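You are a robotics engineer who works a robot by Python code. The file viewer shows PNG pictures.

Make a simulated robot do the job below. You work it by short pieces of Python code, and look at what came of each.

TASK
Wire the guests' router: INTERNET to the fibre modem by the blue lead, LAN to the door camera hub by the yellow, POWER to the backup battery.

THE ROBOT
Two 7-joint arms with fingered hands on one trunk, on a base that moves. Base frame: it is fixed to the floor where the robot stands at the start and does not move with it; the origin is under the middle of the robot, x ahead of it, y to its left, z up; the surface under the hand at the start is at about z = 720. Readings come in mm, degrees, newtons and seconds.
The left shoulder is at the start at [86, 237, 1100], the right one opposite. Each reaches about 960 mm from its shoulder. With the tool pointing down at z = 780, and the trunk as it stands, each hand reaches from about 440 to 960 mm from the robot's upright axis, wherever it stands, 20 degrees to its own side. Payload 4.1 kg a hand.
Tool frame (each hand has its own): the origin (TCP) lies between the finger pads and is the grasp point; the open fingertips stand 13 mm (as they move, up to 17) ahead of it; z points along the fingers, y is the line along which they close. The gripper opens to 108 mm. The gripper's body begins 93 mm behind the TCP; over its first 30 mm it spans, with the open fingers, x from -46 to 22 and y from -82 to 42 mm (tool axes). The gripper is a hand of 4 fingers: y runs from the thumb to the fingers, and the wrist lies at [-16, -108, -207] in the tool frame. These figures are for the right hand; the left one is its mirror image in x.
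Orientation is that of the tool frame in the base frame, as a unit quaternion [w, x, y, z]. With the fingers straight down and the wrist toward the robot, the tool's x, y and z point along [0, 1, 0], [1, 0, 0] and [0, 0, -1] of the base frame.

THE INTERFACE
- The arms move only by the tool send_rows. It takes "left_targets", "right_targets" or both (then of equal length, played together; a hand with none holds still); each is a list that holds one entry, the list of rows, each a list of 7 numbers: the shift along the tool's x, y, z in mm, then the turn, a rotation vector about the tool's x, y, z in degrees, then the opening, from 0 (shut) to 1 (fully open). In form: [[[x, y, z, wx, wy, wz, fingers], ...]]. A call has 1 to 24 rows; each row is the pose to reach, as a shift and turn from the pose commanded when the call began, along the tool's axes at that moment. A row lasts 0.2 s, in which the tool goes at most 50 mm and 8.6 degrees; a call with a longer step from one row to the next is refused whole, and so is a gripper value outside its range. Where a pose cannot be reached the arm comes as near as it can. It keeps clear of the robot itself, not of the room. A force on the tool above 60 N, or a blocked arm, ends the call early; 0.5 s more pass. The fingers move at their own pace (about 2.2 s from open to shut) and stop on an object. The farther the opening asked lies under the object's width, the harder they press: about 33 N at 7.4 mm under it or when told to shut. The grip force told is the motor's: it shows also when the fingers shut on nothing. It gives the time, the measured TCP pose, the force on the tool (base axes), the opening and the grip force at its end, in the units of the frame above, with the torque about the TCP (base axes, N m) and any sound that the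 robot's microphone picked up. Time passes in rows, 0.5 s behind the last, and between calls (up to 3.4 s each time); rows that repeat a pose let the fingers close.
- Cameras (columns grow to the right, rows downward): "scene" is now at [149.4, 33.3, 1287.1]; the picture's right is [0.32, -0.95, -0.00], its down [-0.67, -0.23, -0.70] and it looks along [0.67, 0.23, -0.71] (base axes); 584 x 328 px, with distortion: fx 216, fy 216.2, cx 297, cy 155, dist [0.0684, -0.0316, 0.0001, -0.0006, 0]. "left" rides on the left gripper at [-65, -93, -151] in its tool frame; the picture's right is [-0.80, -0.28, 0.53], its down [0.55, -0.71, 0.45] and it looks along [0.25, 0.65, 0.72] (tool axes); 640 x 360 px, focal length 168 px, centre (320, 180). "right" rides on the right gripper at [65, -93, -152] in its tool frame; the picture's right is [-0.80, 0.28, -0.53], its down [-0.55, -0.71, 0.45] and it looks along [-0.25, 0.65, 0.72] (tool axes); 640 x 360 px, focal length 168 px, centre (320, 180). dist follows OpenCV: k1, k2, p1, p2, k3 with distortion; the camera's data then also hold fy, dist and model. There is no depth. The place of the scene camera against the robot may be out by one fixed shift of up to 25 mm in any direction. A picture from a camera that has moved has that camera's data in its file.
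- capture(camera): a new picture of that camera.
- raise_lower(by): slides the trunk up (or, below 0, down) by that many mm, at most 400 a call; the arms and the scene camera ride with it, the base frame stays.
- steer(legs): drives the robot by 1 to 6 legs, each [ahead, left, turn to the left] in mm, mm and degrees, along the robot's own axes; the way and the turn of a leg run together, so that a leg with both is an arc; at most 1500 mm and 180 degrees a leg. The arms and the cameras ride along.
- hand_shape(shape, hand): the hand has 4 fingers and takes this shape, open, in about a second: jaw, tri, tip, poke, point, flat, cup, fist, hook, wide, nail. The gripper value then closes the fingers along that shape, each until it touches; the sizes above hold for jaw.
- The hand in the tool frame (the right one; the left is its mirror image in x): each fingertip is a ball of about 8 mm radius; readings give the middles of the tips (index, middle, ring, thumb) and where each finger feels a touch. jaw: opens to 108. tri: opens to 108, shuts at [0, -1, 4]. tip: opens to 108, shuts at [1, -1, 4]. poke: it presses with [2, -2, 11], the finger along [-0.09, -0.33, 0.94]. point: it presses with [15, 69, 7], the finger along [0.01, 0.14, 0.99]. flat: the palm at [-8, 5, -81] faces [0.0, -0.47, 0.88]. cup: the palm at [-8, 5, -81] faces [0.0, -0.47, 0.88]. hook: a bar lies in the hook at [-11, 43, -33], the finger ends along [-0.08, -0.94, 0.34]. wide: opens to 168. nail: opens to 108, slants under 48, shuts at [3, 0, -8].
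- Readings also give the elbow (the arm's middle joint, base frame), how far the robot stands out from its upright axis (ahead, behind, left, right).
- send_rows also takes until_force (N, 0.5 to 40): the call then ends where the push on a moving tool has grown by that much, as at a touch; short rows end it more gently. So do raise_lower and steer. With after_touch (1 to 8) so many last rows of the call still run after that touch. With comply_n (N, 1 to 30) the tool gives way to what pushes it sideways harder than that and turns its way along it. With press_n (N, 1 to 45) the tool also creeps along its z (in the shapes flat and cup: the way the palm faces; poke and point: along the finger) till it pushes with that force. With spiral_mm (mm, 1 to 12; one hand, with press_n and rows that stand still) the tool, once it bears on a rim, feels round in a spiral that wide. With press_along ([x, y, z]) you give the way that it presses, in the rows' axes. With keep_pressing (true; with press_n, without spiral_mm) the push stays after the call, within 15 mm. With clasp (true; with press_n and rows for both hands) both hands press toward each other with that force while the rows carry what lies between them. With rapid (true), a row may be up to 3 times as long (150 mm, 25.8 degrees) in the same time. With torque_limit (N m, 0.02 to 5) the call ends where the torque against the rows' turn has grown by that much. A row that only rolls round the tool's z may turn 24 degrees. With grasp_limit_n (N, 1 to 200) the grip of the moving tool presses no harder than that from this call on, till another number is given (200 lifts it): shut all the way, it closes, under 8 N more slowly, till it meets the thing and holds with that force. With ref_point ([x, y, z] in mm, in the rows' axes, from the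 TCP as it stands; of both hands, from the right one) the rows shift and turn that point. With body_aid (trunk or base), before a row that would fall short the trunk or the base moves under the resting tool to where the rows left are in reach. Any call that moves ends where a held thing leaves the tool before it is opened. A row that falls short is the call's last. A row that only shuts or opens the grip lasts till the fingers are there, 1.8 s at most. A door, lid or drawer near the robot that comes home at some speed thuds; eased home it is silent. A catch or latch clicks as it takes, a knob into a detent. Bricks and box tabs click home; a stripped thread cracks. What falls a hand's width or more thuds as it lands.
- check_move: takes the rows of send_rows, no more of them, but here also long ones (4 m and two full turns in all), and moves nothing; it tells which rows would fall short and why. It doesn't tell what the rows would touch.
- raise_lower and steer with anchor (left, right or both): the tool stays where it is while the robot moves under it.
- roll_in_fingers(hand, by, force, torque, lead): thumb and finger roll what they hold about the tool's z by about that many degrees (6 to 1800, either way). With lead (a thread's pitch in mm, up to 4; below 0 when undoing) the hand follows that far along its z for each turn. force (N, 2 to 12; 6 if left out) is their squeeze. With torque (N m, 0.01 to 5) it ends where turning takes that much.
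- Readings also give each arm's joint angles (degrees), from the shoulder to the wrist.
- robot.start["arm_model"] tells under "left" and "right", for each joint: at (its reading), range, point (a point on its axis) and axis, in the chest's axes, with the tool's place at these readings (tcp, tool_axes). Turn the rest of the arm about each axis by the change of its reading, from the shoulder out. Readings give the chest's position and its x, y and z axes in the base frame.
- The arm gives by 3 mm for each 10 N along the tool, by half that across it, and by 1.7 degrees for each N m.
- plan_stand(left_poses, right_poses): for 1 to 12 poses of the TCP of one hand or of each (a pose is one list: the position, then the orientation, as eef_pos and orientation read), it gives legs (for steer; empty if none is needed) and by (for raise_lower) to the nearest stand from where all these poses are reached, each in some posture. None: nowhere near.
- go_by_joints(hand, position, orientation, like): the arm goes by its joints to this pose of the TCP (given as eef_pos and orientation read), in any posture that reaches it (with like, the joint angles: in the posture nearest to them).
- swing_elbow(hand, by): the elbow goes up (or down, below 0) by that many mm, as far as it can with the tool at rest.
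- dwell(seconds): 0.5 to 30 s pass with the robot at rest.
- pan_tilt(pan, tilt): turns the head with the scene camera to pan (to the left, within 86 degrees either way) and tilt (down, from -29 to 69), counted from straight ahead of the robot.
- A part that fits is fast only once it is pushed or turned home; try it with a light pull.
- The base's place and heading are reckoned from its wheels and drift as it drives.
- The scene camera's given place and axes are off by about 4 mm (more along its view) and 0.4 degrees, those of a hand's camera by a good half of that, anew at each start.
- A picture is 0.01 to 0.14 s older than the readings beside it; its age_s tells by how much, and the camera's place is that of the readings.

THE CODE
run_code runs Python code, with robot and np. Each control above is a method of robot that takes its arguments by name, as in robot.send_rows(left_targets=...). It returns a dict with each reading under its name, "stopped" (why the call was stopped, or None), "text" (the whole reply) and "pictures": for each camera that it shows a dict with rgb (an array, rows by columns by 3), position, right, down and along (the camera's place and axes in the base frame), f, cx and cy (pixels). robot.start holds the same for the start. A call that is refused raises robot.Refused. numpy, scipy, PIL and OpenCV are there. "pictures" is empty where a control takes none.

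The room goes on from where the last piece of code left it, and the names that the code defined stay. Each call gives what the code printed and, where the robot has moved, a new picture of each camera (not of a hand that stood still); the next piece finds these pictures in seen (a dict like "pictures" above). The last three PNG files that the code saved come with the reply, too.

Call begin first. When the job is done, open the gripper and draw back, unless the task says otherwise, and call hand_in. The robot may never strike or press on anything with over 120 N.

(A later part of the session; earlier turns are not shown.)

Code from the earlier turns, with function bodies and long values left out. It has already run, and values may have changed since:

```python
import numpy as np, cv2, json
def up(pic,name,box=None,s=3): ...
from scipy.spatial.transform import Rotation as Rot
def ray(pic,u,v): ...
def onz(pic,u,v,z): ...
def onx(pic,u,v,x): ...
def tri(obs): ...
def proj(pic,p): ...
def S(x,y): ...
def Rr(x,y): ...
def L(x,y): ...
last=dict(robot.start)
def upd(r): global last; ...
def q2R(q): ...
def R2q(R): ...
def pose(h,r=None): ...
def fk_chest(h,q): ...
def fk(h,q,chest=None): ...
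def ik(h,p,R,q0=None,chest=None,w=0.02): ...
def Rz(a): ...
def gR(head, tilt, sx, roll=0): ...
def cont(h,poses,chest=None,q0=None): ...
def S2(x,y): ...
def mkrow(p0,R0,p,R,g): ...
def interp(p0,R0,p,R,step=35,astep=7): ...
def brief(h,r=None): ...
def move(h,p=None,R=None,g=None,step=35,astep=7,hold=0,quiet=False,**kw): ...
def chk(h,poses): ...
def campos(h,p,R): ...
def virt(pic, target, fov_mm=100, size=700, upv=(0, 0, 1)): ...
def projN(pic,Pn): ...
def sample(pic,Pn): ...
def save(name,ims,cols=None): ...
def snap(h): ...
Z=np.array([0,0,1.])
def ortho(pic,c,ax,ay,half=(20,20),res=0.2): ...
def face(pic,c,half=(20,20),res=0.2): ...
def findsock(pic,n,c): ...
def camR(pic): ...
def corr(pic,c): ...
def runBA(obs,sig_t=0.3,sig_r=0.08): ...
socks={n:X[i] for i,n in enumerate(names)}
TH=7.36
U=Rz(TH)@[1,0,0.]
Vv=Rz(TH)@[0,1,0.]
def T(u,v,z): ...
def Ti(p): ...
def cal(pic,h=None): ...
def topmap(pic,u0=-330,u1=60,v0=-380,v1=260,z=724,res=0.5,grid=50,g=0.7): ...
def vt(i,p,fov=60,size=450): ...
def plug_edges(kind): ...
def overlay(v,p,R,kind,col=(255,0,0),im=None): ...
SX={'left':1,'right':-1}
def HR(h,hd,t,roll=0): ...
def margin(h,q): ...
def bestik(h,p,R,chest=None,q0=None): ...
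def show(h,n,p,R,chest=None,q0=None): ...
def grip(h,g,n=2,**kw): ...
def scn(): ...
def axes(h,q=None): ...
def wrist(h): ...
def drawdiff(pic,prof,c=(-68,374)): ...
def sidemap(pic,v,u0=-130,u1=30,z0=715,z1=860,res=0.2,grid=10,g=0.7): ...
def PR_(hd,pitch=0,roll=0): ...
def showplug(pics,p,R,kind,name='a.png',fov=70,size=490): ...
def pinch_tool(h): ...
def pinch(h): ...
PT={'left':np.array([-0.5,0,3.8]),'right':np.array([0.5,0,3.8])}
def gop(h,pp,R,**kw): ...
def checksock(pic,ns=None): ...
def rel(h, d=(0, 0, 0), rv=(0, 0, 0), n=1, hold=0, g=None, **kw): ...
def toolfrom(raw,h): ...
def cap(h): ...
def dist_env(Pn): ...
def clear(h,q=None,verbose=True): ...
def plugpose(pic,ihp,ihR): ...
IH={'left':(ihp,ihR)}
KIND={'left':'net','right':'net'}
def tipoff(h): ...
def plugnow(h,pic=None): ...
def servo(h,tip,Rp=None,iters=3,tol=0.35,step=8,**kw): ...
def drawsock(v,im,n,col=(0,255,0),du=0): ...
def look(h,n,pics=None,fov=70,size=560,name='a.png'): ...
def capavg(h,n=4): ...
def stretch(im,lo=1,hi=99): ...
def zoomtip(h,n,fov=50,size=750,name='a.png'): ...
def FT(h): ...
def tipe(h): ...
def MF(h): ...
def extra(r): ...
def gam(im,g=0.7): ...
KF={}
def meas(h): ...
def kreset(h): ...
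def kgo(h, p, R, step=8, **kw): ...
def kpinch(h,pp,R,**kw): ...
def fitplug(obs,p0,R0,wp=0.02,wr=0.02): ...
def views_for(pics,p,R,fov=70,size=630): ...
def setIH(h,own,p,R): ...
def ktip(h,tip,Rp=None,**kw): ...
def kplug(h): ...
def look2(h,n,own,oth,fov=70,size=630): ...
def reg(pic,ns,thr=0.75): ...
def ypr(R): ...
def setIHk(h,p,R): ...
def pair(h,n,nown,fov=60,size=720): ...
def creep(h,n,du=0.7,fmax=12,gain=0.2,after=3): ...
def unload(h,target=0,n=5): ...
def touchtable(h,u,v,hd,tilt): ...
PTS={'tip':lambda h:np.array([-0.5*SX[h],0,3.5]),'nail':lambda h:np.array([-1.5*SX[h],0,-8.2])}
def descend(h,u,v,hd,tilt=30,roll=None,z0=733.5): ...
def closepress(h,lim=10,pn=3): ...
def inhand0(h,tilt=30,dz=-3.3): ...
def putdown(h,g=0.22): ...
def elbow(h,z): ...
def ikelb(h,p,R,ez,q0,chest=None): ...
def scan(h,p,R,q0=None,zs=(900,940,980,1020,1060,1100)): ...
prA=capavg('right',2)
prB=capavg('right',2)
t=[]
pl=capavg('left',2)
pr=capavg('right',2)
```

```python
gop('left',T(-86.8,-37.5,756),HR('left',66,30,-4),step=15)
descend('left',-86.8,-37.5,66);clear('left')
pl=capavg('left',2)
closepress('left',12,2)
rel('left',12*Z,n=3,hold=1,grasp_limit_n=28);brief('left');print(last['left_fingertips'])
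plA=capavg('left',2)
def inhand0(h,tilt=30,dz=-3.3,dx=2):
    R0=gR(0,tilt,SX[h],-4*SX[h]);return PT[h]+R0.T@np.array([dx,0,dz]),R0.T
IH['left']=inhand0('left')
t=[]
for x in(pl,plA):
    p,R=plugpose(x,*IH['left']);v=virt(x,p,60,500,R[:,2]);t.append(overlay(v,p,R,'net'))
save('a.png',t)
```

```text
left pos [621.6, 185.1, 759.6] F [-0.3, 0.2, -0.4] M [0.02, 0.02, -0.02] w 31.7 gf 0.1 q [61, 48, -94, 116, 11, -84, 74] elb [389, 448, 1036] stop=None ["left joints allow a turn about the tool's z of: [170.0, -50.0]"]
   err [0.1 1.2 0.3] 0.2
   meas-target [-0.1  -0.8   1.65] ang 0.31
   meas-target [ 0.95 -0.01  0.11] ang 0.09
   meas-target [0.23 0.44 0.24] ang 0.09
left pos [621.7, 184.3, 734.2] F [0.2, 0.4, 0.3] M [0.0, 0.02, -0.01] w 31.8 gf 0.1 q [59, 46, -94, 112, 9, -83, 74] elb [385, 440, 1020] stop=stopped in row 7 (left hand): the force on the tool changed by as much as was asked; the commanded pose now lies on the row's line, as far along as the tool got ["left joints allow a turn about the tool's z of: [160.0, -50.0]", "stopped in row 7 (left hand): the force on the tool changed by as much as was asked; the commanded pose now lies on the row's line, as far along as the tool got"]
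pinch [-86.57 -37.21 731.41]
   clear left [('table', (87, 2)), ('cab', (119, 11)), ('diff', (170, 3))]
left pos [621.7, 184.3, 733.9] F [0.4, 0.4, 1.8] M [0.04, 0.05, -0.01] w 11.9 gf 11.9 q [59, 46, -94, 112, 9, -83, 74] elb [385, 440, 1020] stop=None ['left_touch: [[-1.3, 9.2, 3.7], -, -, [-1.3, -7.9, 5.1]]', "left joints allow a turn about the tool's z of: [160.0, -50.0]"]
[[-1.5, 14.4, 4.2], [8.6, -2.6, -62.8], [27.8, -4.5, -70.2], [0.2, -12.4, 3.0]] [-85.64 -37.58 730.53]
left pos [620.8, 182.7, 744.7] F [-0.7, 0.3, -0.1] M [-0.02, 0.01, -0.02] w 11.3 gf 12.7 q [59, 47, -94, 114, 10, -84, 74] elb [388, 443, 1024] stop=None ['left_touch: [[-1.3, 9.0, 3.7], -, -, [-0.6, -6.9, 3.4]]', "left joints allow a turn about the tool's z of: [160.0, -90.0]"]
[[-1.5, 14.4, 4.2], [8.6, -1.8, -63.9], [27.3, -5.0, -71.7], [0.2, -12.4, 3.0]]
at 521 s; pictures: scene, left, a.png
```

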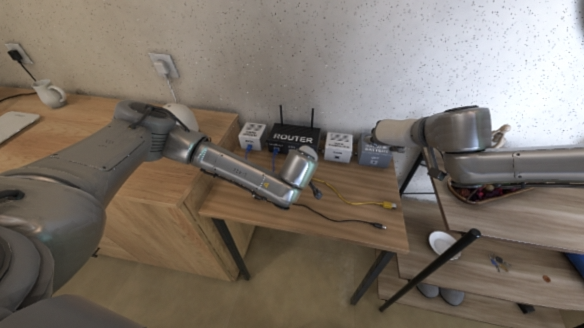

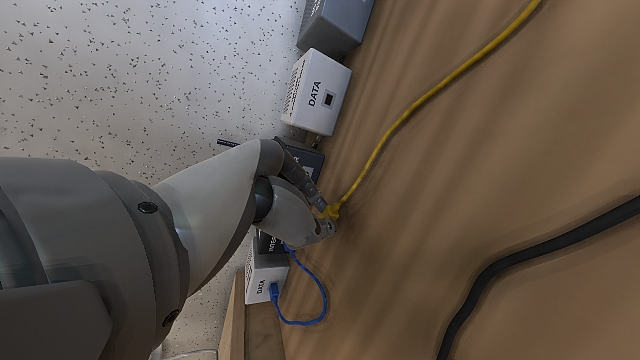

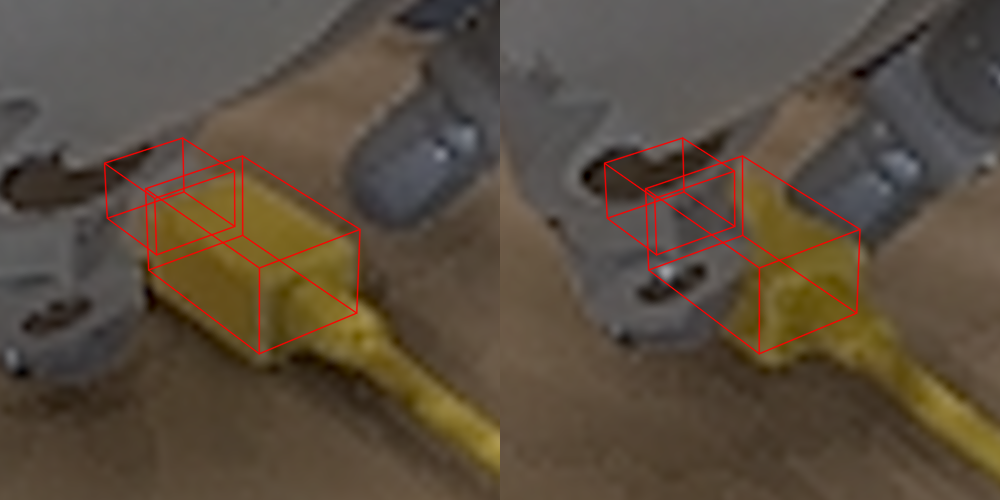

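```python
IH['left']=inhand0('left',dz=-4.3)
gop('left',T(-75,-15,750),HR('left',35,30,-4),step=8,astep=4,until_force=5);clear('left')
elbow('left',960)
gop('left',T(-62,-3,752),HR('left',0,30,-4),step=8,astep=4,until_force=5);clear('left')
Ro=HR('right',10,60)
scan('right',T(30,-105,845),Ro,zs=(980,1020,1060))
elbow('right',1060)
move('right',T(-10,-170,870),HR('right',0,50));clear('right')
```

```text
left pos [630.5, 210.1, 755.5] F [0.4, 0.1, -1.4] M [0.0, 0.01, -0.01] w 10.6 gf 12.4 q [60, 61, -97, 114, -1, -47, 59] elb [343, 513, 1077] stop=None ['left_touch: [[-0.9, 9.1, 4.2], -, -, [-1.0, -5.6, 3.3]]', "left joints allow a turn about the tool's z of: [60.0, -160.0]"]
   err [0.7 1.9 2.2] 0.1
   clear left [('table', (106, 2)), ('cab', (118, 9)), ('diff', (168, 12))]
   elbow [288. 515. 973.] [ 37.  55. -67. 116.   8. -53.  31.] []
   clear left [('cab', (72, 11)), ('table', (108, 2)), ('dev', (178, 4))]
left pos [641.7, 223.3, 754.5] F [0.2, -0.3, 0.7] M [0.03, 0.0, -0.01] w 10.1 gf 13.0 q [56, 67, -89, 109, 34, -11, -1] elb [312, 544, 1087] stop=None ['left_touch: [[-0.7, 9.0, 3.7], -, -, [0.3, -6.4, 4.3]]', "left joints allow a turn about the tool's z of: [30.0, -130.0]"]
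   err [ 0.8  0.8 -0.8] 0.5
   clear left [('table', (106, 2)), ('cab', (118, 7)), ('dev', (138, 4))]
980 [ 60.  24. -72.  84.  31. -20. -34.] 0.0   clear right [('post', (86, 12)), ('tray', (94, 12)), ('shelf', (107, 12))]
1020 [ 67.  26. -84.  81.  11. -12.  -5.] 0.0   clear right [('post', (90, 11)), ('tray', (99, 10)), ('shelf', (113, 10))]
1060 [ 73.  27. -91.  69. -49.  -0.  62.] 1.2   clear right [('tray', (94, 9)), ('dev', (119, 2)), ('table', (123, 2))]
   elbow [ 389. -460. 1060.] [ 61.  51. -70. 116.  40. -46.  -3.] []
   clear right [('tray', (159, 2)), ('post', (166, 8)), ('fig', (176, 4))]
right pos [714.2, 63.0, 871.6] F [-0.3, -0.4, -0.2] M [0.01, -0.01, 0.0] w 28.9 gf 0.1 q [63, 35, -74, 101, 29, -34, -15] elb [426, -369, 1020] stop=None ['left_touch: [[-0.6, 8.5, 4.0], -, -, [-1.0, -5.0, 3.7]]', "right joints allow a turn about the tool's z of: [70.0, -200.0]"]
   err [-1.  -0.5  1.6] 0.2
   clear right [('post', (117, 11)), ('tray', (133, 12)), ('shelf', (148, 10))]
at 530 s; pictures: scene, right, left
```

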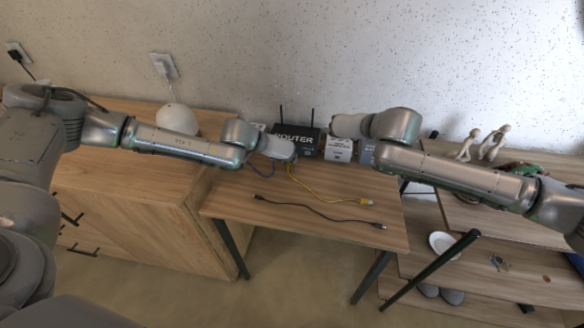

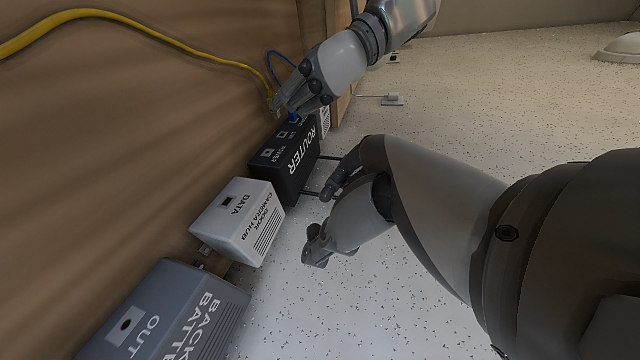

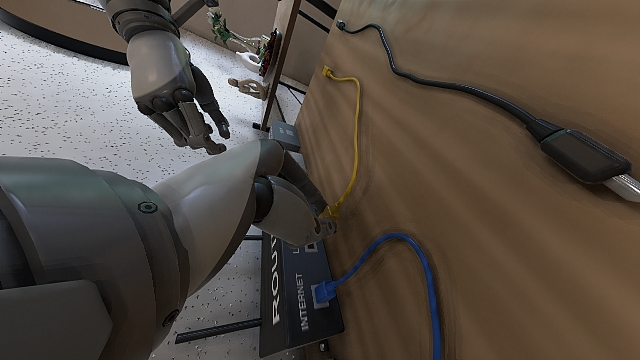

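```python
elbow('left',965)
move('right',T(30,-100,845),HR('right',8,60),step=20);clear('right')
kreset('left')
for du in(-26,-17,-11): ktip('left',socks['lan']+du*U,until_force=4)
brief('left');clear('left')
pl,pr,vo,vt_,p,R=pair('left',['lan','pow'],['inet'])
```

```text
elbow [258. 533. 974.] [ 31.  58. -49. 112.  59. -36. -39.] []
   clear left [('cab', (96, 12)), ('table', (107, 2)), ('dev', (138, 4))]
right pos [747.2, 137.5, 844.5] F [-0.2, 1.4, 0.5] M [-0.03, 0.02, -0.02] w 28.9 gf 0.0 q [61, 24, -74, 84, 22, -21, -23] elb [428, -302, 985] stop=None ['left_touch: [[-0.4, 9.5, 3.7], -, -, [-0.7, -6.0, 3.7]]', "right joints allow a turn about the tool's z of: [50.0, -60.0]"]
   err [ 1.3 -0.5 -0.5] 0.3
   clear right [('post', (90, 11)), ('tray', (96, 12)), ('shelf', (109, 11))]
   meas-target [ 0.87  0.56 -0.55] ang 0.39
   meas-target [-0.06  0.11  1.35] ang 0.33
   meas-target [-1.38 -0.53  0.65] ang 0.39
left pos [665.9, 228.5, 750.3] F [0.6, 0.2, -0.3] M [0.02, 0.02, 0.02] w 10.6 gf 12.6 q [35, 57, -50, 107, 64, -35, -43] elb [273, 528, 980] stop=None ['left_touch: [[-1.2, 9.3, 4.1], -, -, [-1.1, -5.4, 3.1]]', "left joints allow a turn about the tool's z of: [230.0, -90.0]"]
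   clear left [('cab', (100, 12)), ('table', (103, 2)), ('dev', (118, 4))]
   reg lan 0.95 -0.6 1.6
   reg pow 0.97 -0.4 1.6
   shift [-0.5  -0.28 -1.04]
   reg inet 0.67 -1.8 1.4
   shift [0. 0. 0.]
at 536 s; pictures: scene, right, left, a.png, b.png
```

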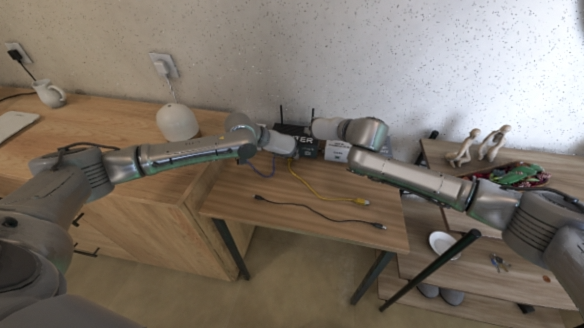

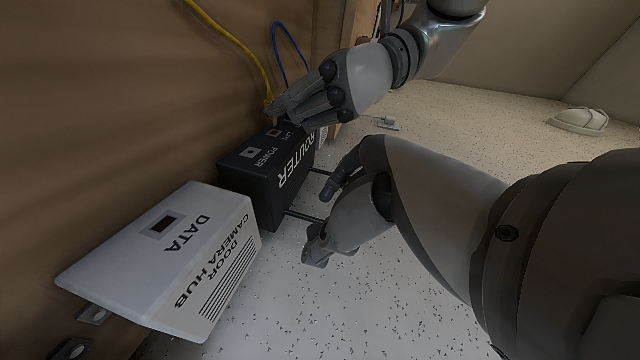

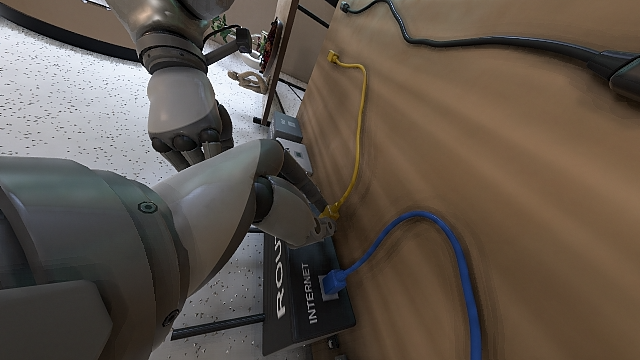

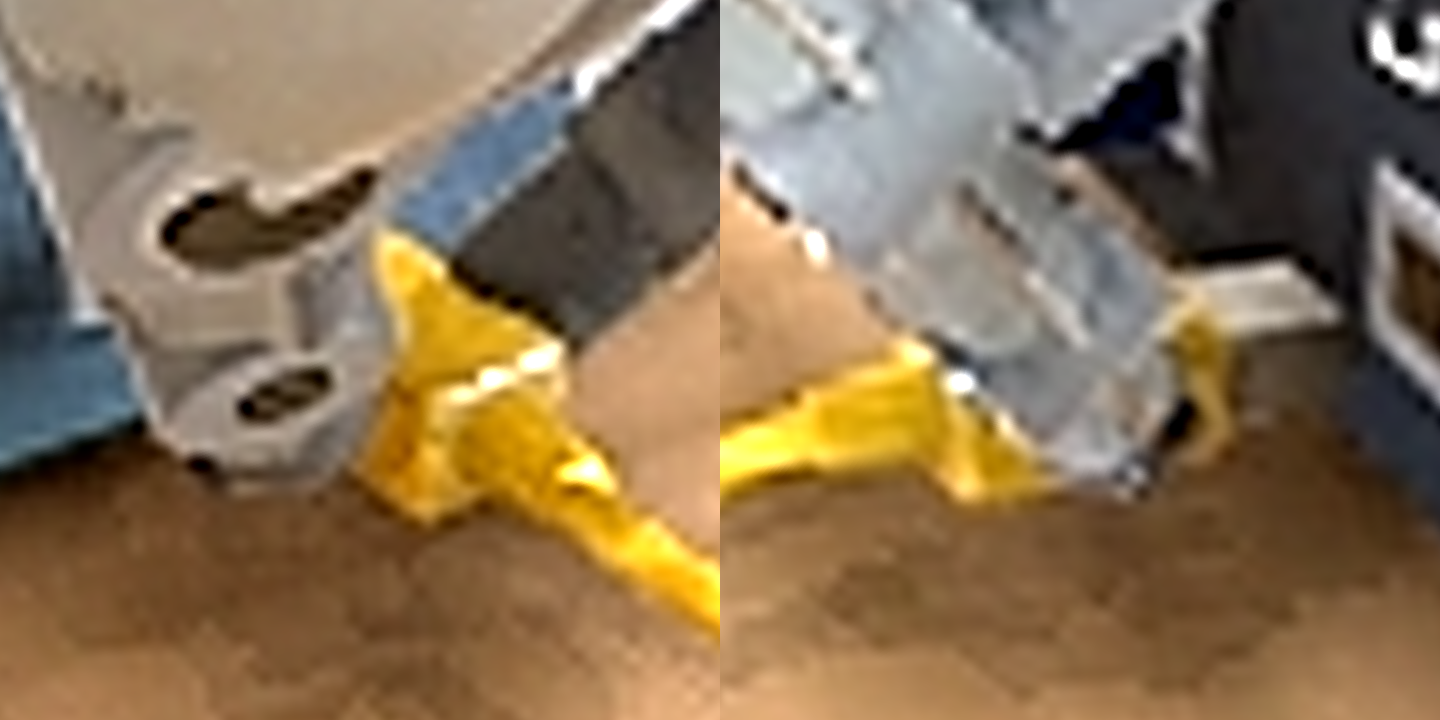

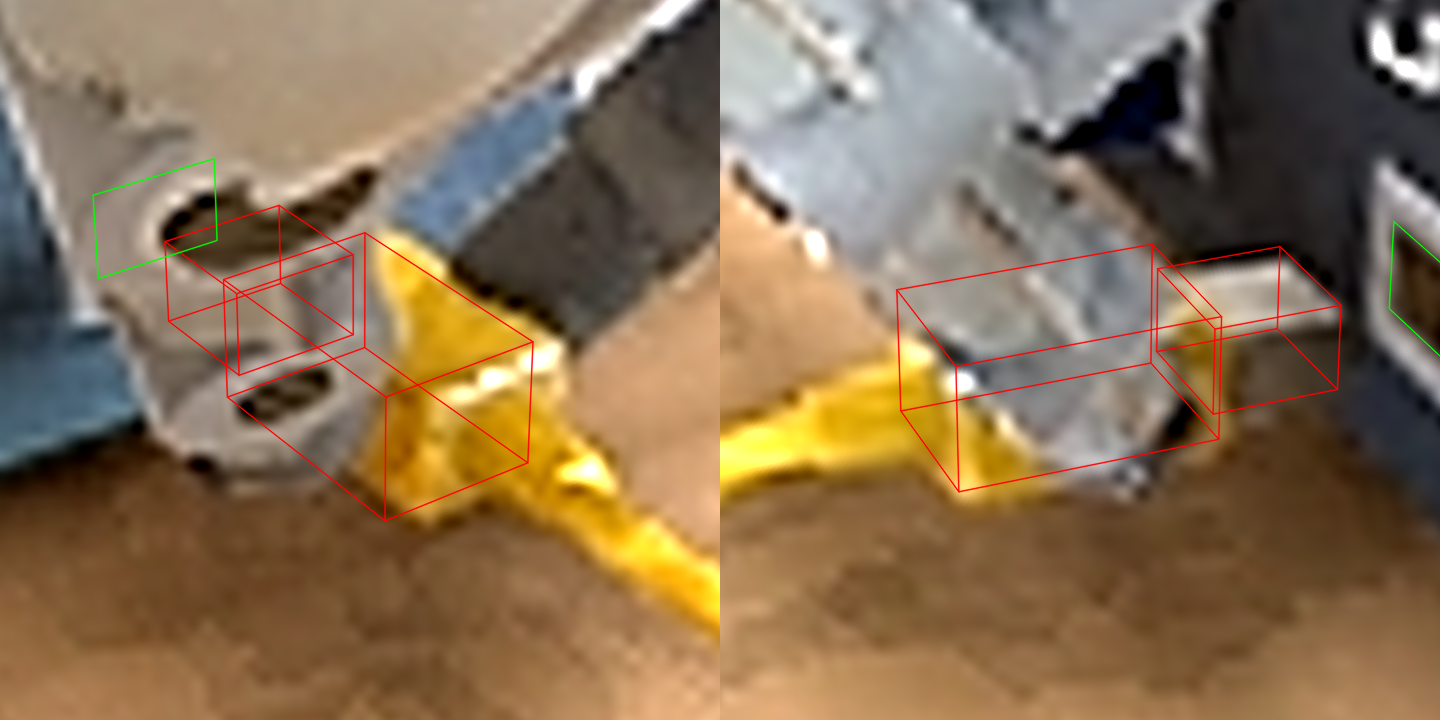

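```python
print('own tcp - KF',Rz(-TH)@(pl['tcp']-KF['left'][0]),np.degrees(Rot.from_matrix(pl['Rt']@KF['left'][1].T).as_rotvec()))
def kfpic(pic,h):
    pe,Re,_=KF[h];D=Re@pic['Rt'].T;o=dict(pic)
    o['position']=pe+D@(pic['position']-pic['tcp'])
    for k in('right','down','along'): o[k]=D@pic[k]
    o['tcp'],o['Rt']=pe,Re;return o
plk=kfpic(pl,'left')
vb=virt(plk,socks['inet']-11.5*U,60,600);im1=drawsock(vb,overlay(vb,socks['inet']-11.5*U,PR_(0),'net'),'inet')
vo2=virt(plk,p+R@[2,0,0],60,600);im2=overlay(vo2,p,R,'net')
save('a.png',[im1,im2])
```

```text
own tcp - KF [-1.97 -0.66  1.85] [-0.04 -0.26 -0.12]
at 536 s; pictures: a.png
```

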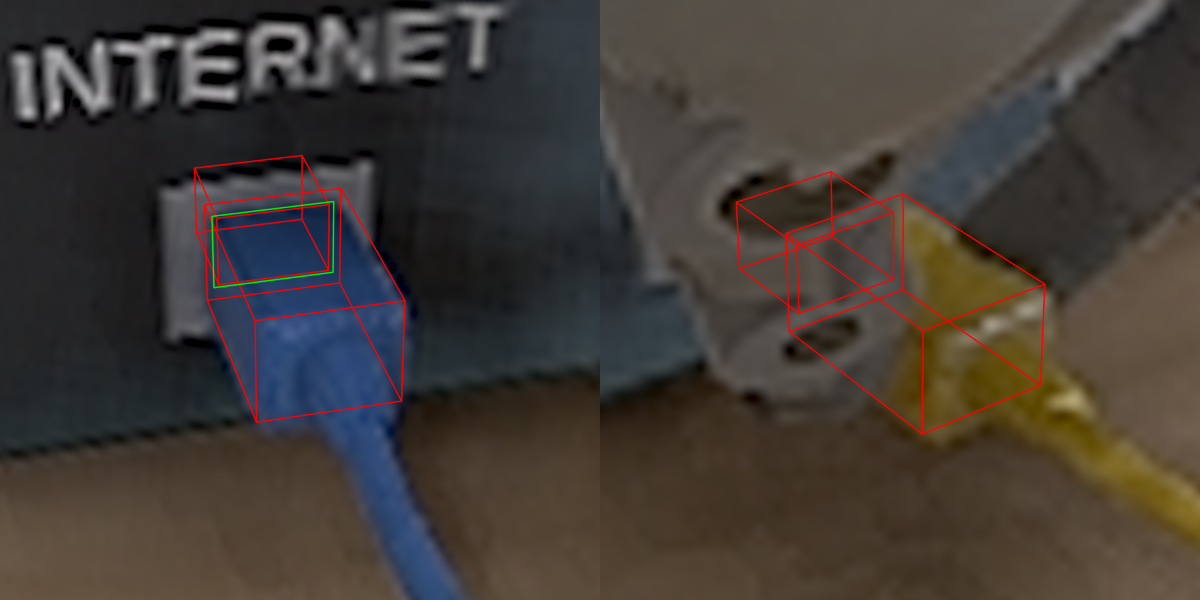

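```python
rel('left',0.9*Vv+0.7*Z+7*U,n=3,hold=1,until_force=3)
rel('left',10*U,n=20,hold=2,until_force=4);brief('left');print(MF('left'),tipe('left'))
creep('left',10,fmax=11)
v=zoomtip('left','lan')
```

```text
left pos [680.1, 231.8, 752.0] F [-1.2, -0.2, -0.6] M [-0.01, 0.0, -0.01] w 10.4 gf 28.3 q [37, 56, -51, 104, 67, -35, -46] elb [286, 523, 981] stop=stopped in row 20 (left hand): the force on the tool changed by as much as was asked; the commanded pose now lies on the row's line, as far along as the tool got ['left_touch: [[-1.1, 10.0, 3.3], -, -, [-0.9, -4.3, 2.6]]', "left joints allow a turn about the tool's z of: [120.0, -100.0]", "stopped in row 20 (left hand): the force on the tool changed by as much as was asked; the commanded pose now lies on the row's line, as far along as the tool got"]
[-1.22 -0.04 -0.6 ] [  3.1    1.07 744.58]
0 lat [0. 0.] F [-2.62  0.52  0.23] tip [  3.57   0.91 744.43] gf 27.7 w 11.0 [] 
1 lat [0. 0.] F [-2.86  0.19 -0.08] tip [  3.58   1.01 744.43] gf 28.2 w 10.3 [] 
2 lat [0. 0.] F [-3.1  -0.41 -0.11] tip [  4.88   0.42 745.37] gf 27.8 w 10.3 [] 
3 lat [0. 0.] F [-3.14 -1.51 -0.39] tip [  5.     0.75 745.21] gf 27.7 w 10.4 [] 
4 lat [-0.3  0. ] F [-3.76 -0.45  0.03] tip [  5.27   0.49 745.1 ] gf 27.7 w 10.4 [] 
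5 lat [0. 0.] F [-3.94 -0.42 -0.08] tip [  5.37   0.48 745.1 ] gf 28.3 w 10.1 [] 
6 lat [0. 0.] F [-4.72  0.14  0.66] tip [  6.75   0.15 745.17] gf 27.8 w 10.1 [] 
7 lat [0.   0.13] F [-4.74  0.34  0.68] tip [  6.85   0.14 745.17] gf 27.9 w 10.1 [] 
8 lat [0.   0.14] F [-6.15 -0.26  1.17] tip [  7.25   0.25 745.1 ] gf 28.4 w 10.1 [] 
9 lat [0.   0.23] F [-7.14  0.29  1.19] tip [  7.91   0.7  744.3 ] gf 28.1 w 10.2 [] 
tip cam [  6.84   0.97 745.01] tip eef [  7.91   0.7  744.3 ]
at 554 s; pictures: scene, left, a.png
```

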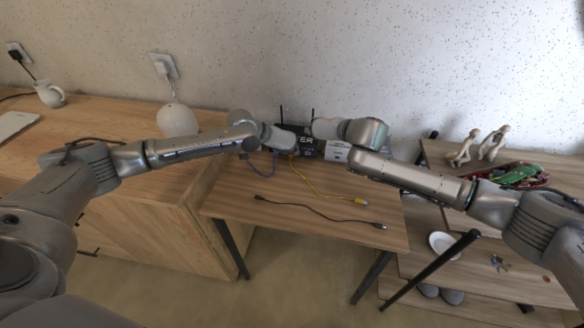

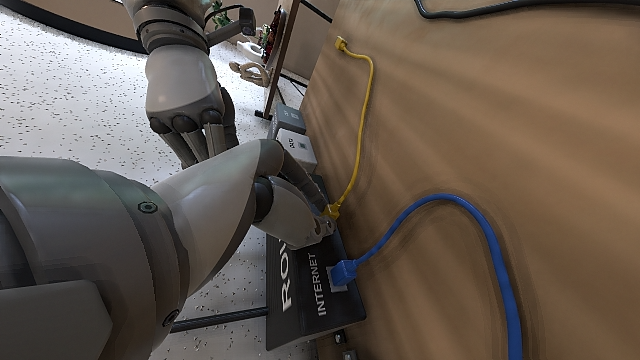

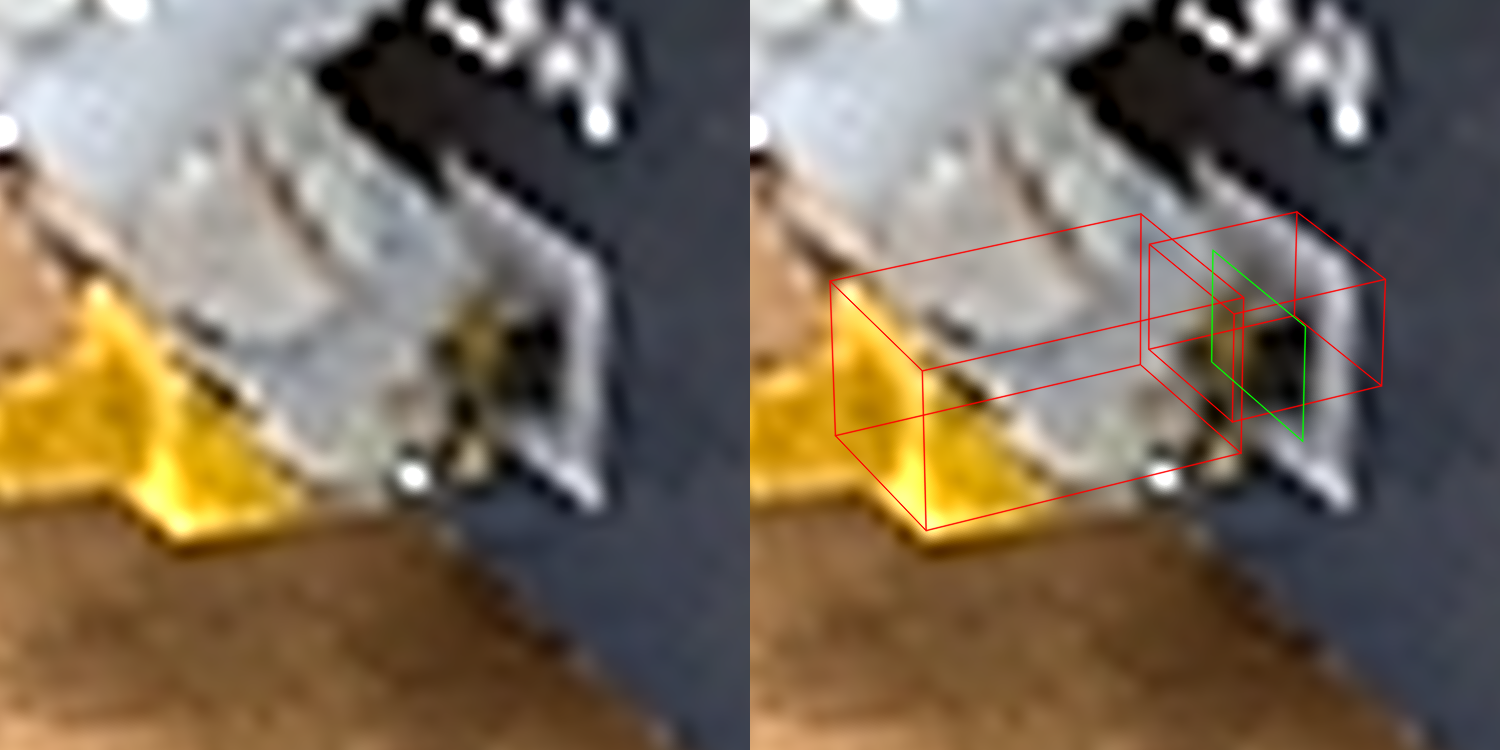

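```python
s=creep('left',18,fmax=24);print(s)
v=zoomtip('left','lan')
```

```text
0 lat [0.   0.24] F [-8.38 -0.85  0.05] tip [  7.96   0.34 744.55] gf 28.3 w 10.2 [] 
1 lat [-0.17  0.  ] F [-8.76 -0.66  0.21] tip [  7.96   0.34 744.55] gf 28.2 w 10.2 [] 
2 lat [-0.13  0.  ] F [-10.73  -1.23  -0.26] tip [  8.37   0.39 744.65] gf 27.9 w 10.2 [] 
3 lat [-0.25  0.  ] F [-11.44  -0.82   0.87] tip [  8.6    1.37 745.65] gf 27.8 w 10.6 [] 
4 lat [-0.16  0.17] F [-13.6    0.59   0.39] tip [  9.81   0.63 746.1 ] gf 28.2 w 10.5 [] 
5 lat [0. 0.] F [-14.11  -0.41   0.34] tip [  9.93   0.82 746.2 ] gf 28.2 w 10.5 [] 
6 lat [0. 0.] F [-14.04  -0.15  -0.23] tip [ 10.03   0.81 746.2 ] gf 28.0 w 10.5 [] 
7 lat [0. 0.] F [-11.03  -0.73   0.11] tip [ 13.58   0.93 743.81] gf 28.3 w 11.3 ['heard: snap'] 
8 lat [-0.15  0.  ] F [-7.96  1.46  0.41] tip [ 13.99   0.96 743.76] gf 27.5 w 11.3 [] 
9 lat [0.29 0.  ] F [-9.41  0.6  -0.72] tip [ 13.95   1.57 744.51] gf 27.7 w 11.3 [] 
10 lat [ 0.12 -0.14] F [-12.13   1.55  -0.34] tip [ 14.21   1.33 744.56] gf 27.8 w 11.3 [] 
7
tip cam [ 14.13   1.58 746.51] tip eef [ 14.21   1.33 744.56]
at 569 s; pictures: scene, left, a.png
```

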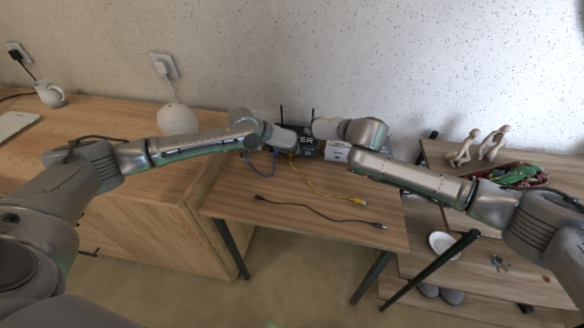

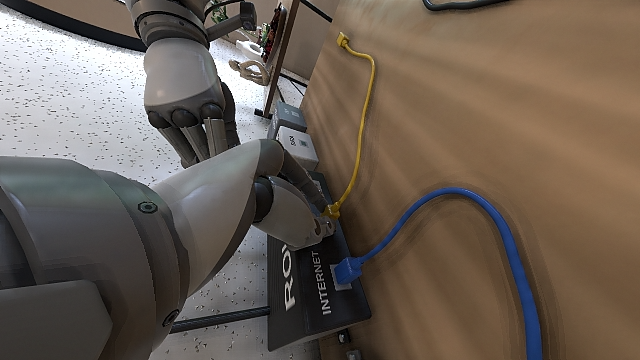

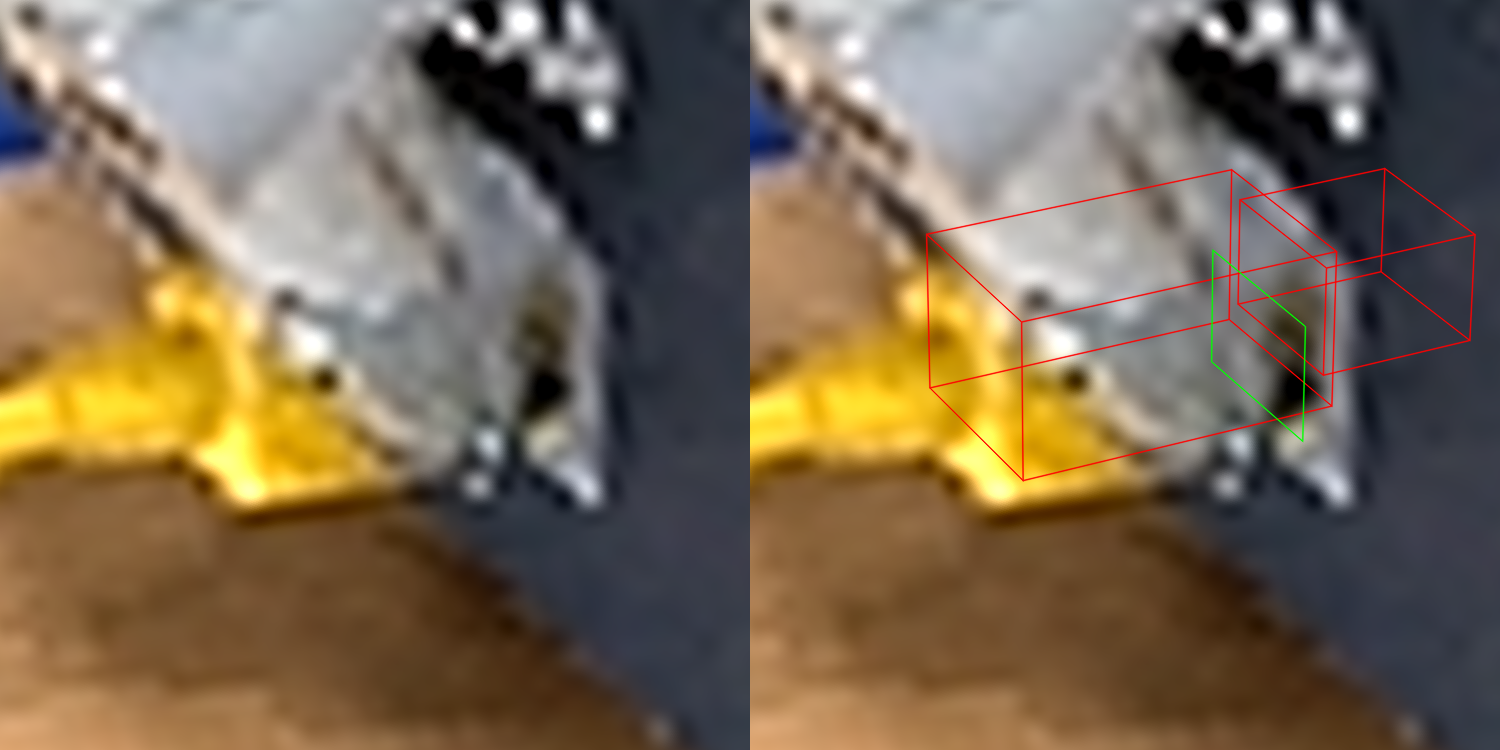

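```python
def release(h,g1=0.17,g2=0.27):
    unload(h,0);unload(h,3);unload(h,0.5)
    grip(h,g1,n=2);brief(h)
    rel(h,-3*U+1*Z,n=2,until_force=3);print(MF(h))
    rel(h,-8*U+20*Z,n=6,until_force=3);brief(h)
    grip(h,g2,n=2)
release('left')
rel('left',-45*U+30*Z+10*Vv,n=6);brief('left');clear('left')
pr=capavg('right');pl=capavg('left')
showplug([pl,pr],socks['lan']-11.5*U,PR_(0),'net',size=560)
```

```text
F [ 0.05 -0.29 -0.35] tip [ 14.36   0.75 743.96] []
  F [ 2.03 -2.16 -1.43] tip [ 11.21   0.46 743.46] []
  F [ 0.32 -1.09 -1.47] tip [  9.57  -0.53 744.96] []
left pos [687.7, 232.0, 751.9] F [0.7, 0.1, 0.4] M [0.0, 0.02, 0.0] w 21.8 gf 0.0 q [37, 56, -51, 103, 68, -35, -46] elb [291, 517, 984] stop=None ["left joints allow a turn about the tool's z of: [110.0, -100.0]"]
[-0.02  0.61  0.3 ]
left pos [677.1, 228.7, 772.8] F [-0.1, 0.3, -0.6] M [0.02, 0.03, 0.02] w 21.0 gf 0.1 q [37, 58, -50, 107, 66, -37, -43] elb [283, 522, 990] stop=None ["left joints allow a turn about the tool's z of: [230.0, -100.0]"]
left pos [630.3, 232.0, 802.8] F [0.1, -0.9, -1.0] M [0.01, 0.01, -0.02] w 30.4 gf 0.1 q [33, 63, -47, 118, 61, -38, -35] elb [254, 552, 1005] stop=None ["left joints allow a turn about the tool's z of: [230.0, -110.0]"]
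   clear left [('cab', (132, 12)), ('table', (155, 2)), ('diff', (178, 0))]
at 593 s; pictures: scene, left, a.png
```

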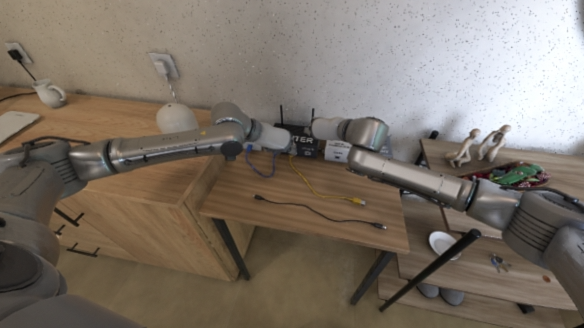

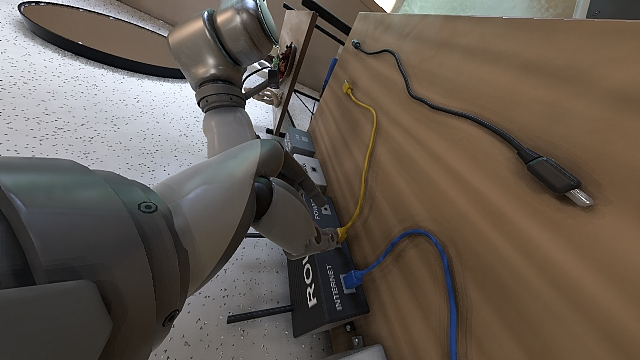

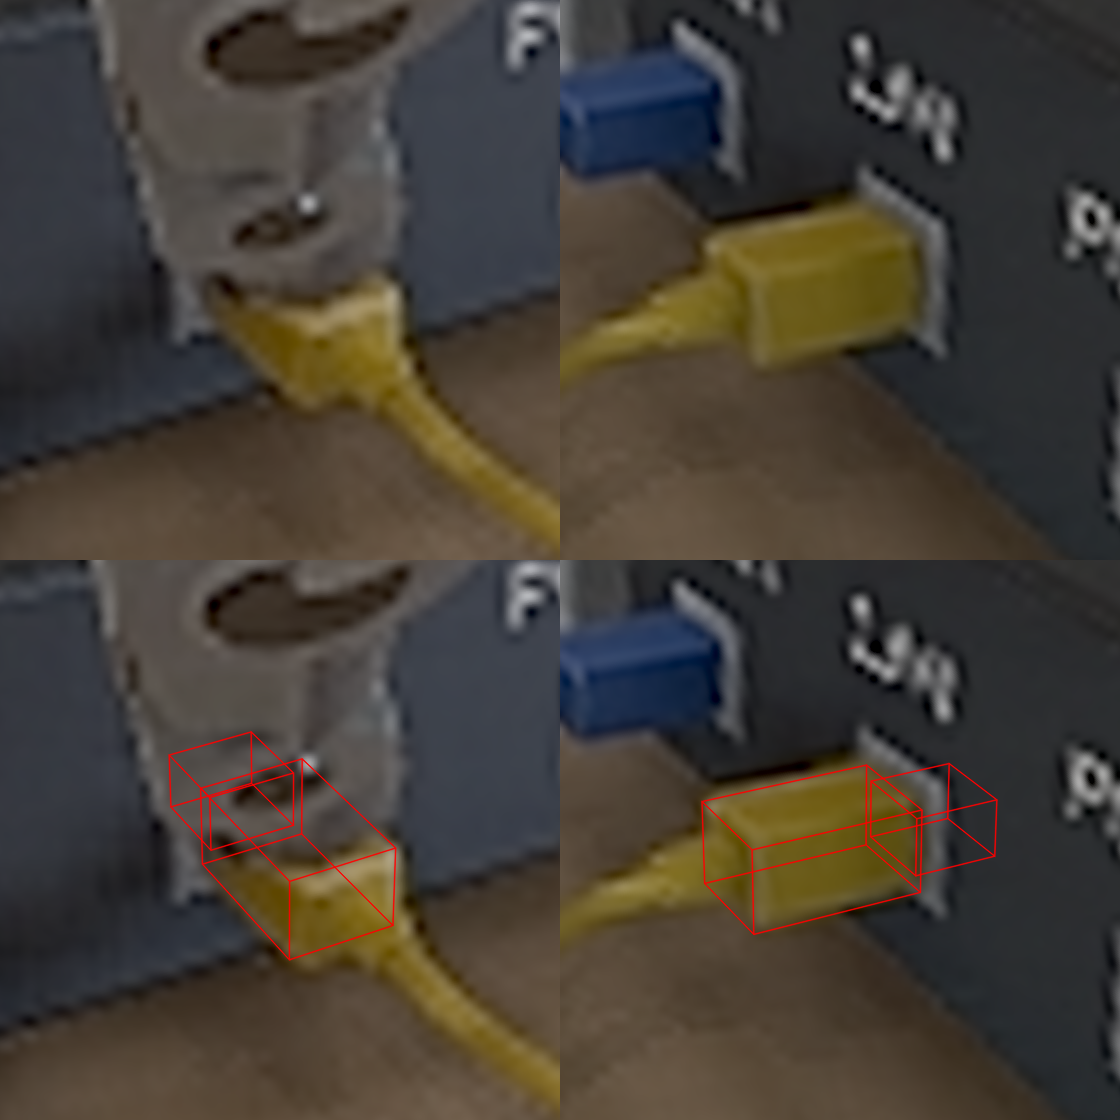

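```python
move('right',T(-50,-200,880),HR('right',-20,40));clear('right')
move('left',T(40,40,850),HR('left',25,45),step=25);clear('left')
pl=capavg('left');print(Ti(pl['position']))
save('a.png',topmap(pl,-45,15,-90,200,z=749,res=0.2,grid=10))
pr=cap('right');save('b.png',topmap(pr))
```

```text
right pos [677.2, 28.4, 879.1] F [-0.8, -0.7, -0.2] M [-0.01, 0.02, -0.02] w 29.6 gf 0.1 q [57, 33, -65, 110, 25, -60, 0] elb [412, -365, 989] stop=None ["right joints allow a turn about the tool's z of: [110.0, -230.0]"]
   err [-2.2 -0.2 -0.9] 0.4
   clear right [('post', (111, 12)), ('tray', (137, 12)), ('shelf', (144, 12))]
left pos [738.2, 277.5, 850.2] F [0.9, 0.2, 0.3] M [0.0, 0.0, -0.02] w 30.6 gf 0.1 q [35, 50, -41, 107, 24, -53, -13] elb [292, 496, 949] stop=None ["left joints allow a turn about the tool's z of: [150.0, -120.0]"]
   err [ 0.3 -0.7  0.2] 0.5
   clear left [('cab', (89, 11)), ('wall', (156, 4)), ('ant', (160, 4))]
[-139.5    60.9   912.72]
at 596 s; pictures: scene, right, left, a.png, b.png
```

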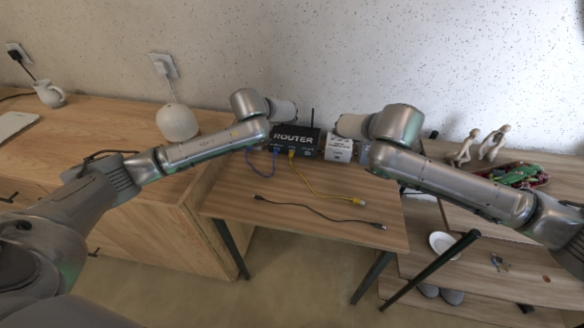

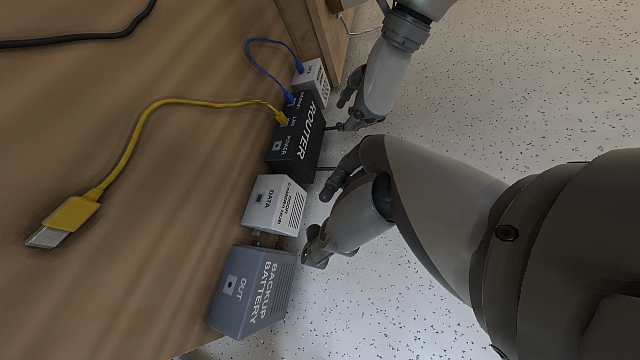

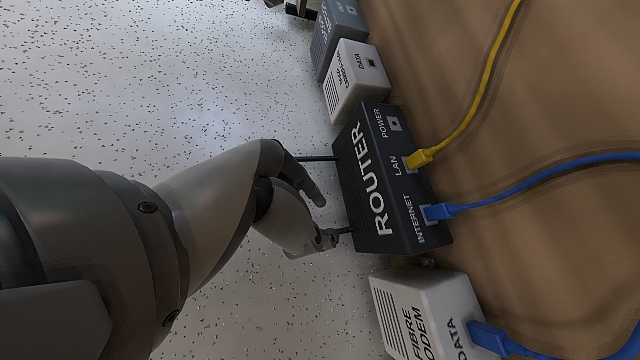

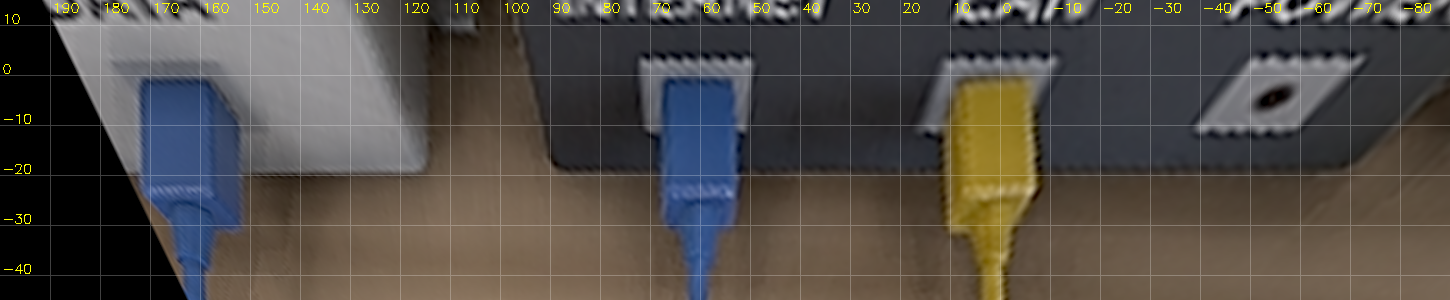

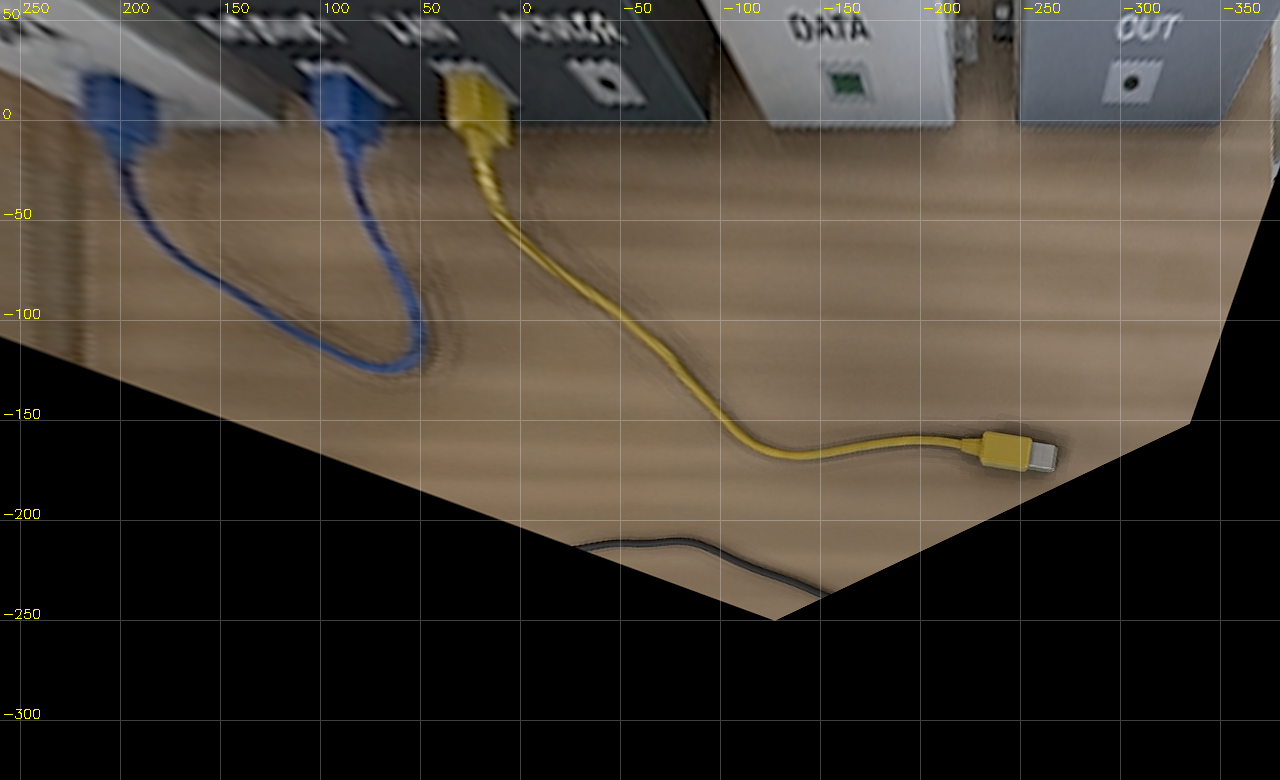

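```python
move('left',T(-40,20,900),HR('left',10,45));clear('left')
scan('right',T(-14,-170,741),HR('right',0,35,4),zs=(960,1000,1040))
elbow('right',1080)
gop('right',T(-165.5,-242,785),HR('right',-97,35,4),astep=6);clear('right')
pr=capavg('right',2);pl=capavg('left',2)
showplug([pr,pl],T(-165.5,-243,726.5),PR_(-97),'net')
```

```text
left pos [659.9, 248.6, 899.7] F [-0.1, 0.4, -0.1] M [-0.01, -0.03, 0.0] w 30.6 gf 0.0 q [32, 61, -40, 125, 35, -50, -19] elb [253, 545, 996] stop=None ["left joints allow a turn about the tool's z of: [240.0, -100.0]"]
   err [-1.2  0.5 -0.3] 0.7
   clear left [('cab', (142, 12)), ('diff', (195, 12)), ('table', (220, 2))]
960 [ 55.  27. -69.  85.  54. -31. -38.] 0.0   clear right [('post', (57, 12)), ('table', (79, 2)), ('tray', (86, 12))]
1000 [ 62.  30. -82.  85.  52. -22. -26.] 0.0   clear right [('table', (79, 2)), ('post', (80, 12)), ('dev', (94, 4))]
1040 [ 69.  31. -95.  83.  41. -12.  -6.] 0.0   clear right [('table', (79, 2)), ('dev', (94, 4)), ('post', (96, 10))]
   elbow [ 437. -377. 1076.] [ 71.  39. -83. 110.  24. -51.  18.] []
   clear right [('post', (156, 10)), ('tray', (171, 9)), ('shelf', (186, 9))]
right pos [571.2, -32.9, 780.4] F [-0.1, 0.2, 0.4] M [0.0, 0.0, 0.0] w 29.6 gf 0.0 q [68, 20, -93, 106, 28, -116, 89] elb [446, -266, 1009] stop=None ["right joints allow a turn about the tool's z of: [80.0, -190.0]"]
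   err [0.5 0.9 1.2] 0.2
   clear right [('table', (120, 2)), ('post', (126, 3)), ('shelf', (149, 12))]
at 602 s; pictures: scene, right, left, a.png
```

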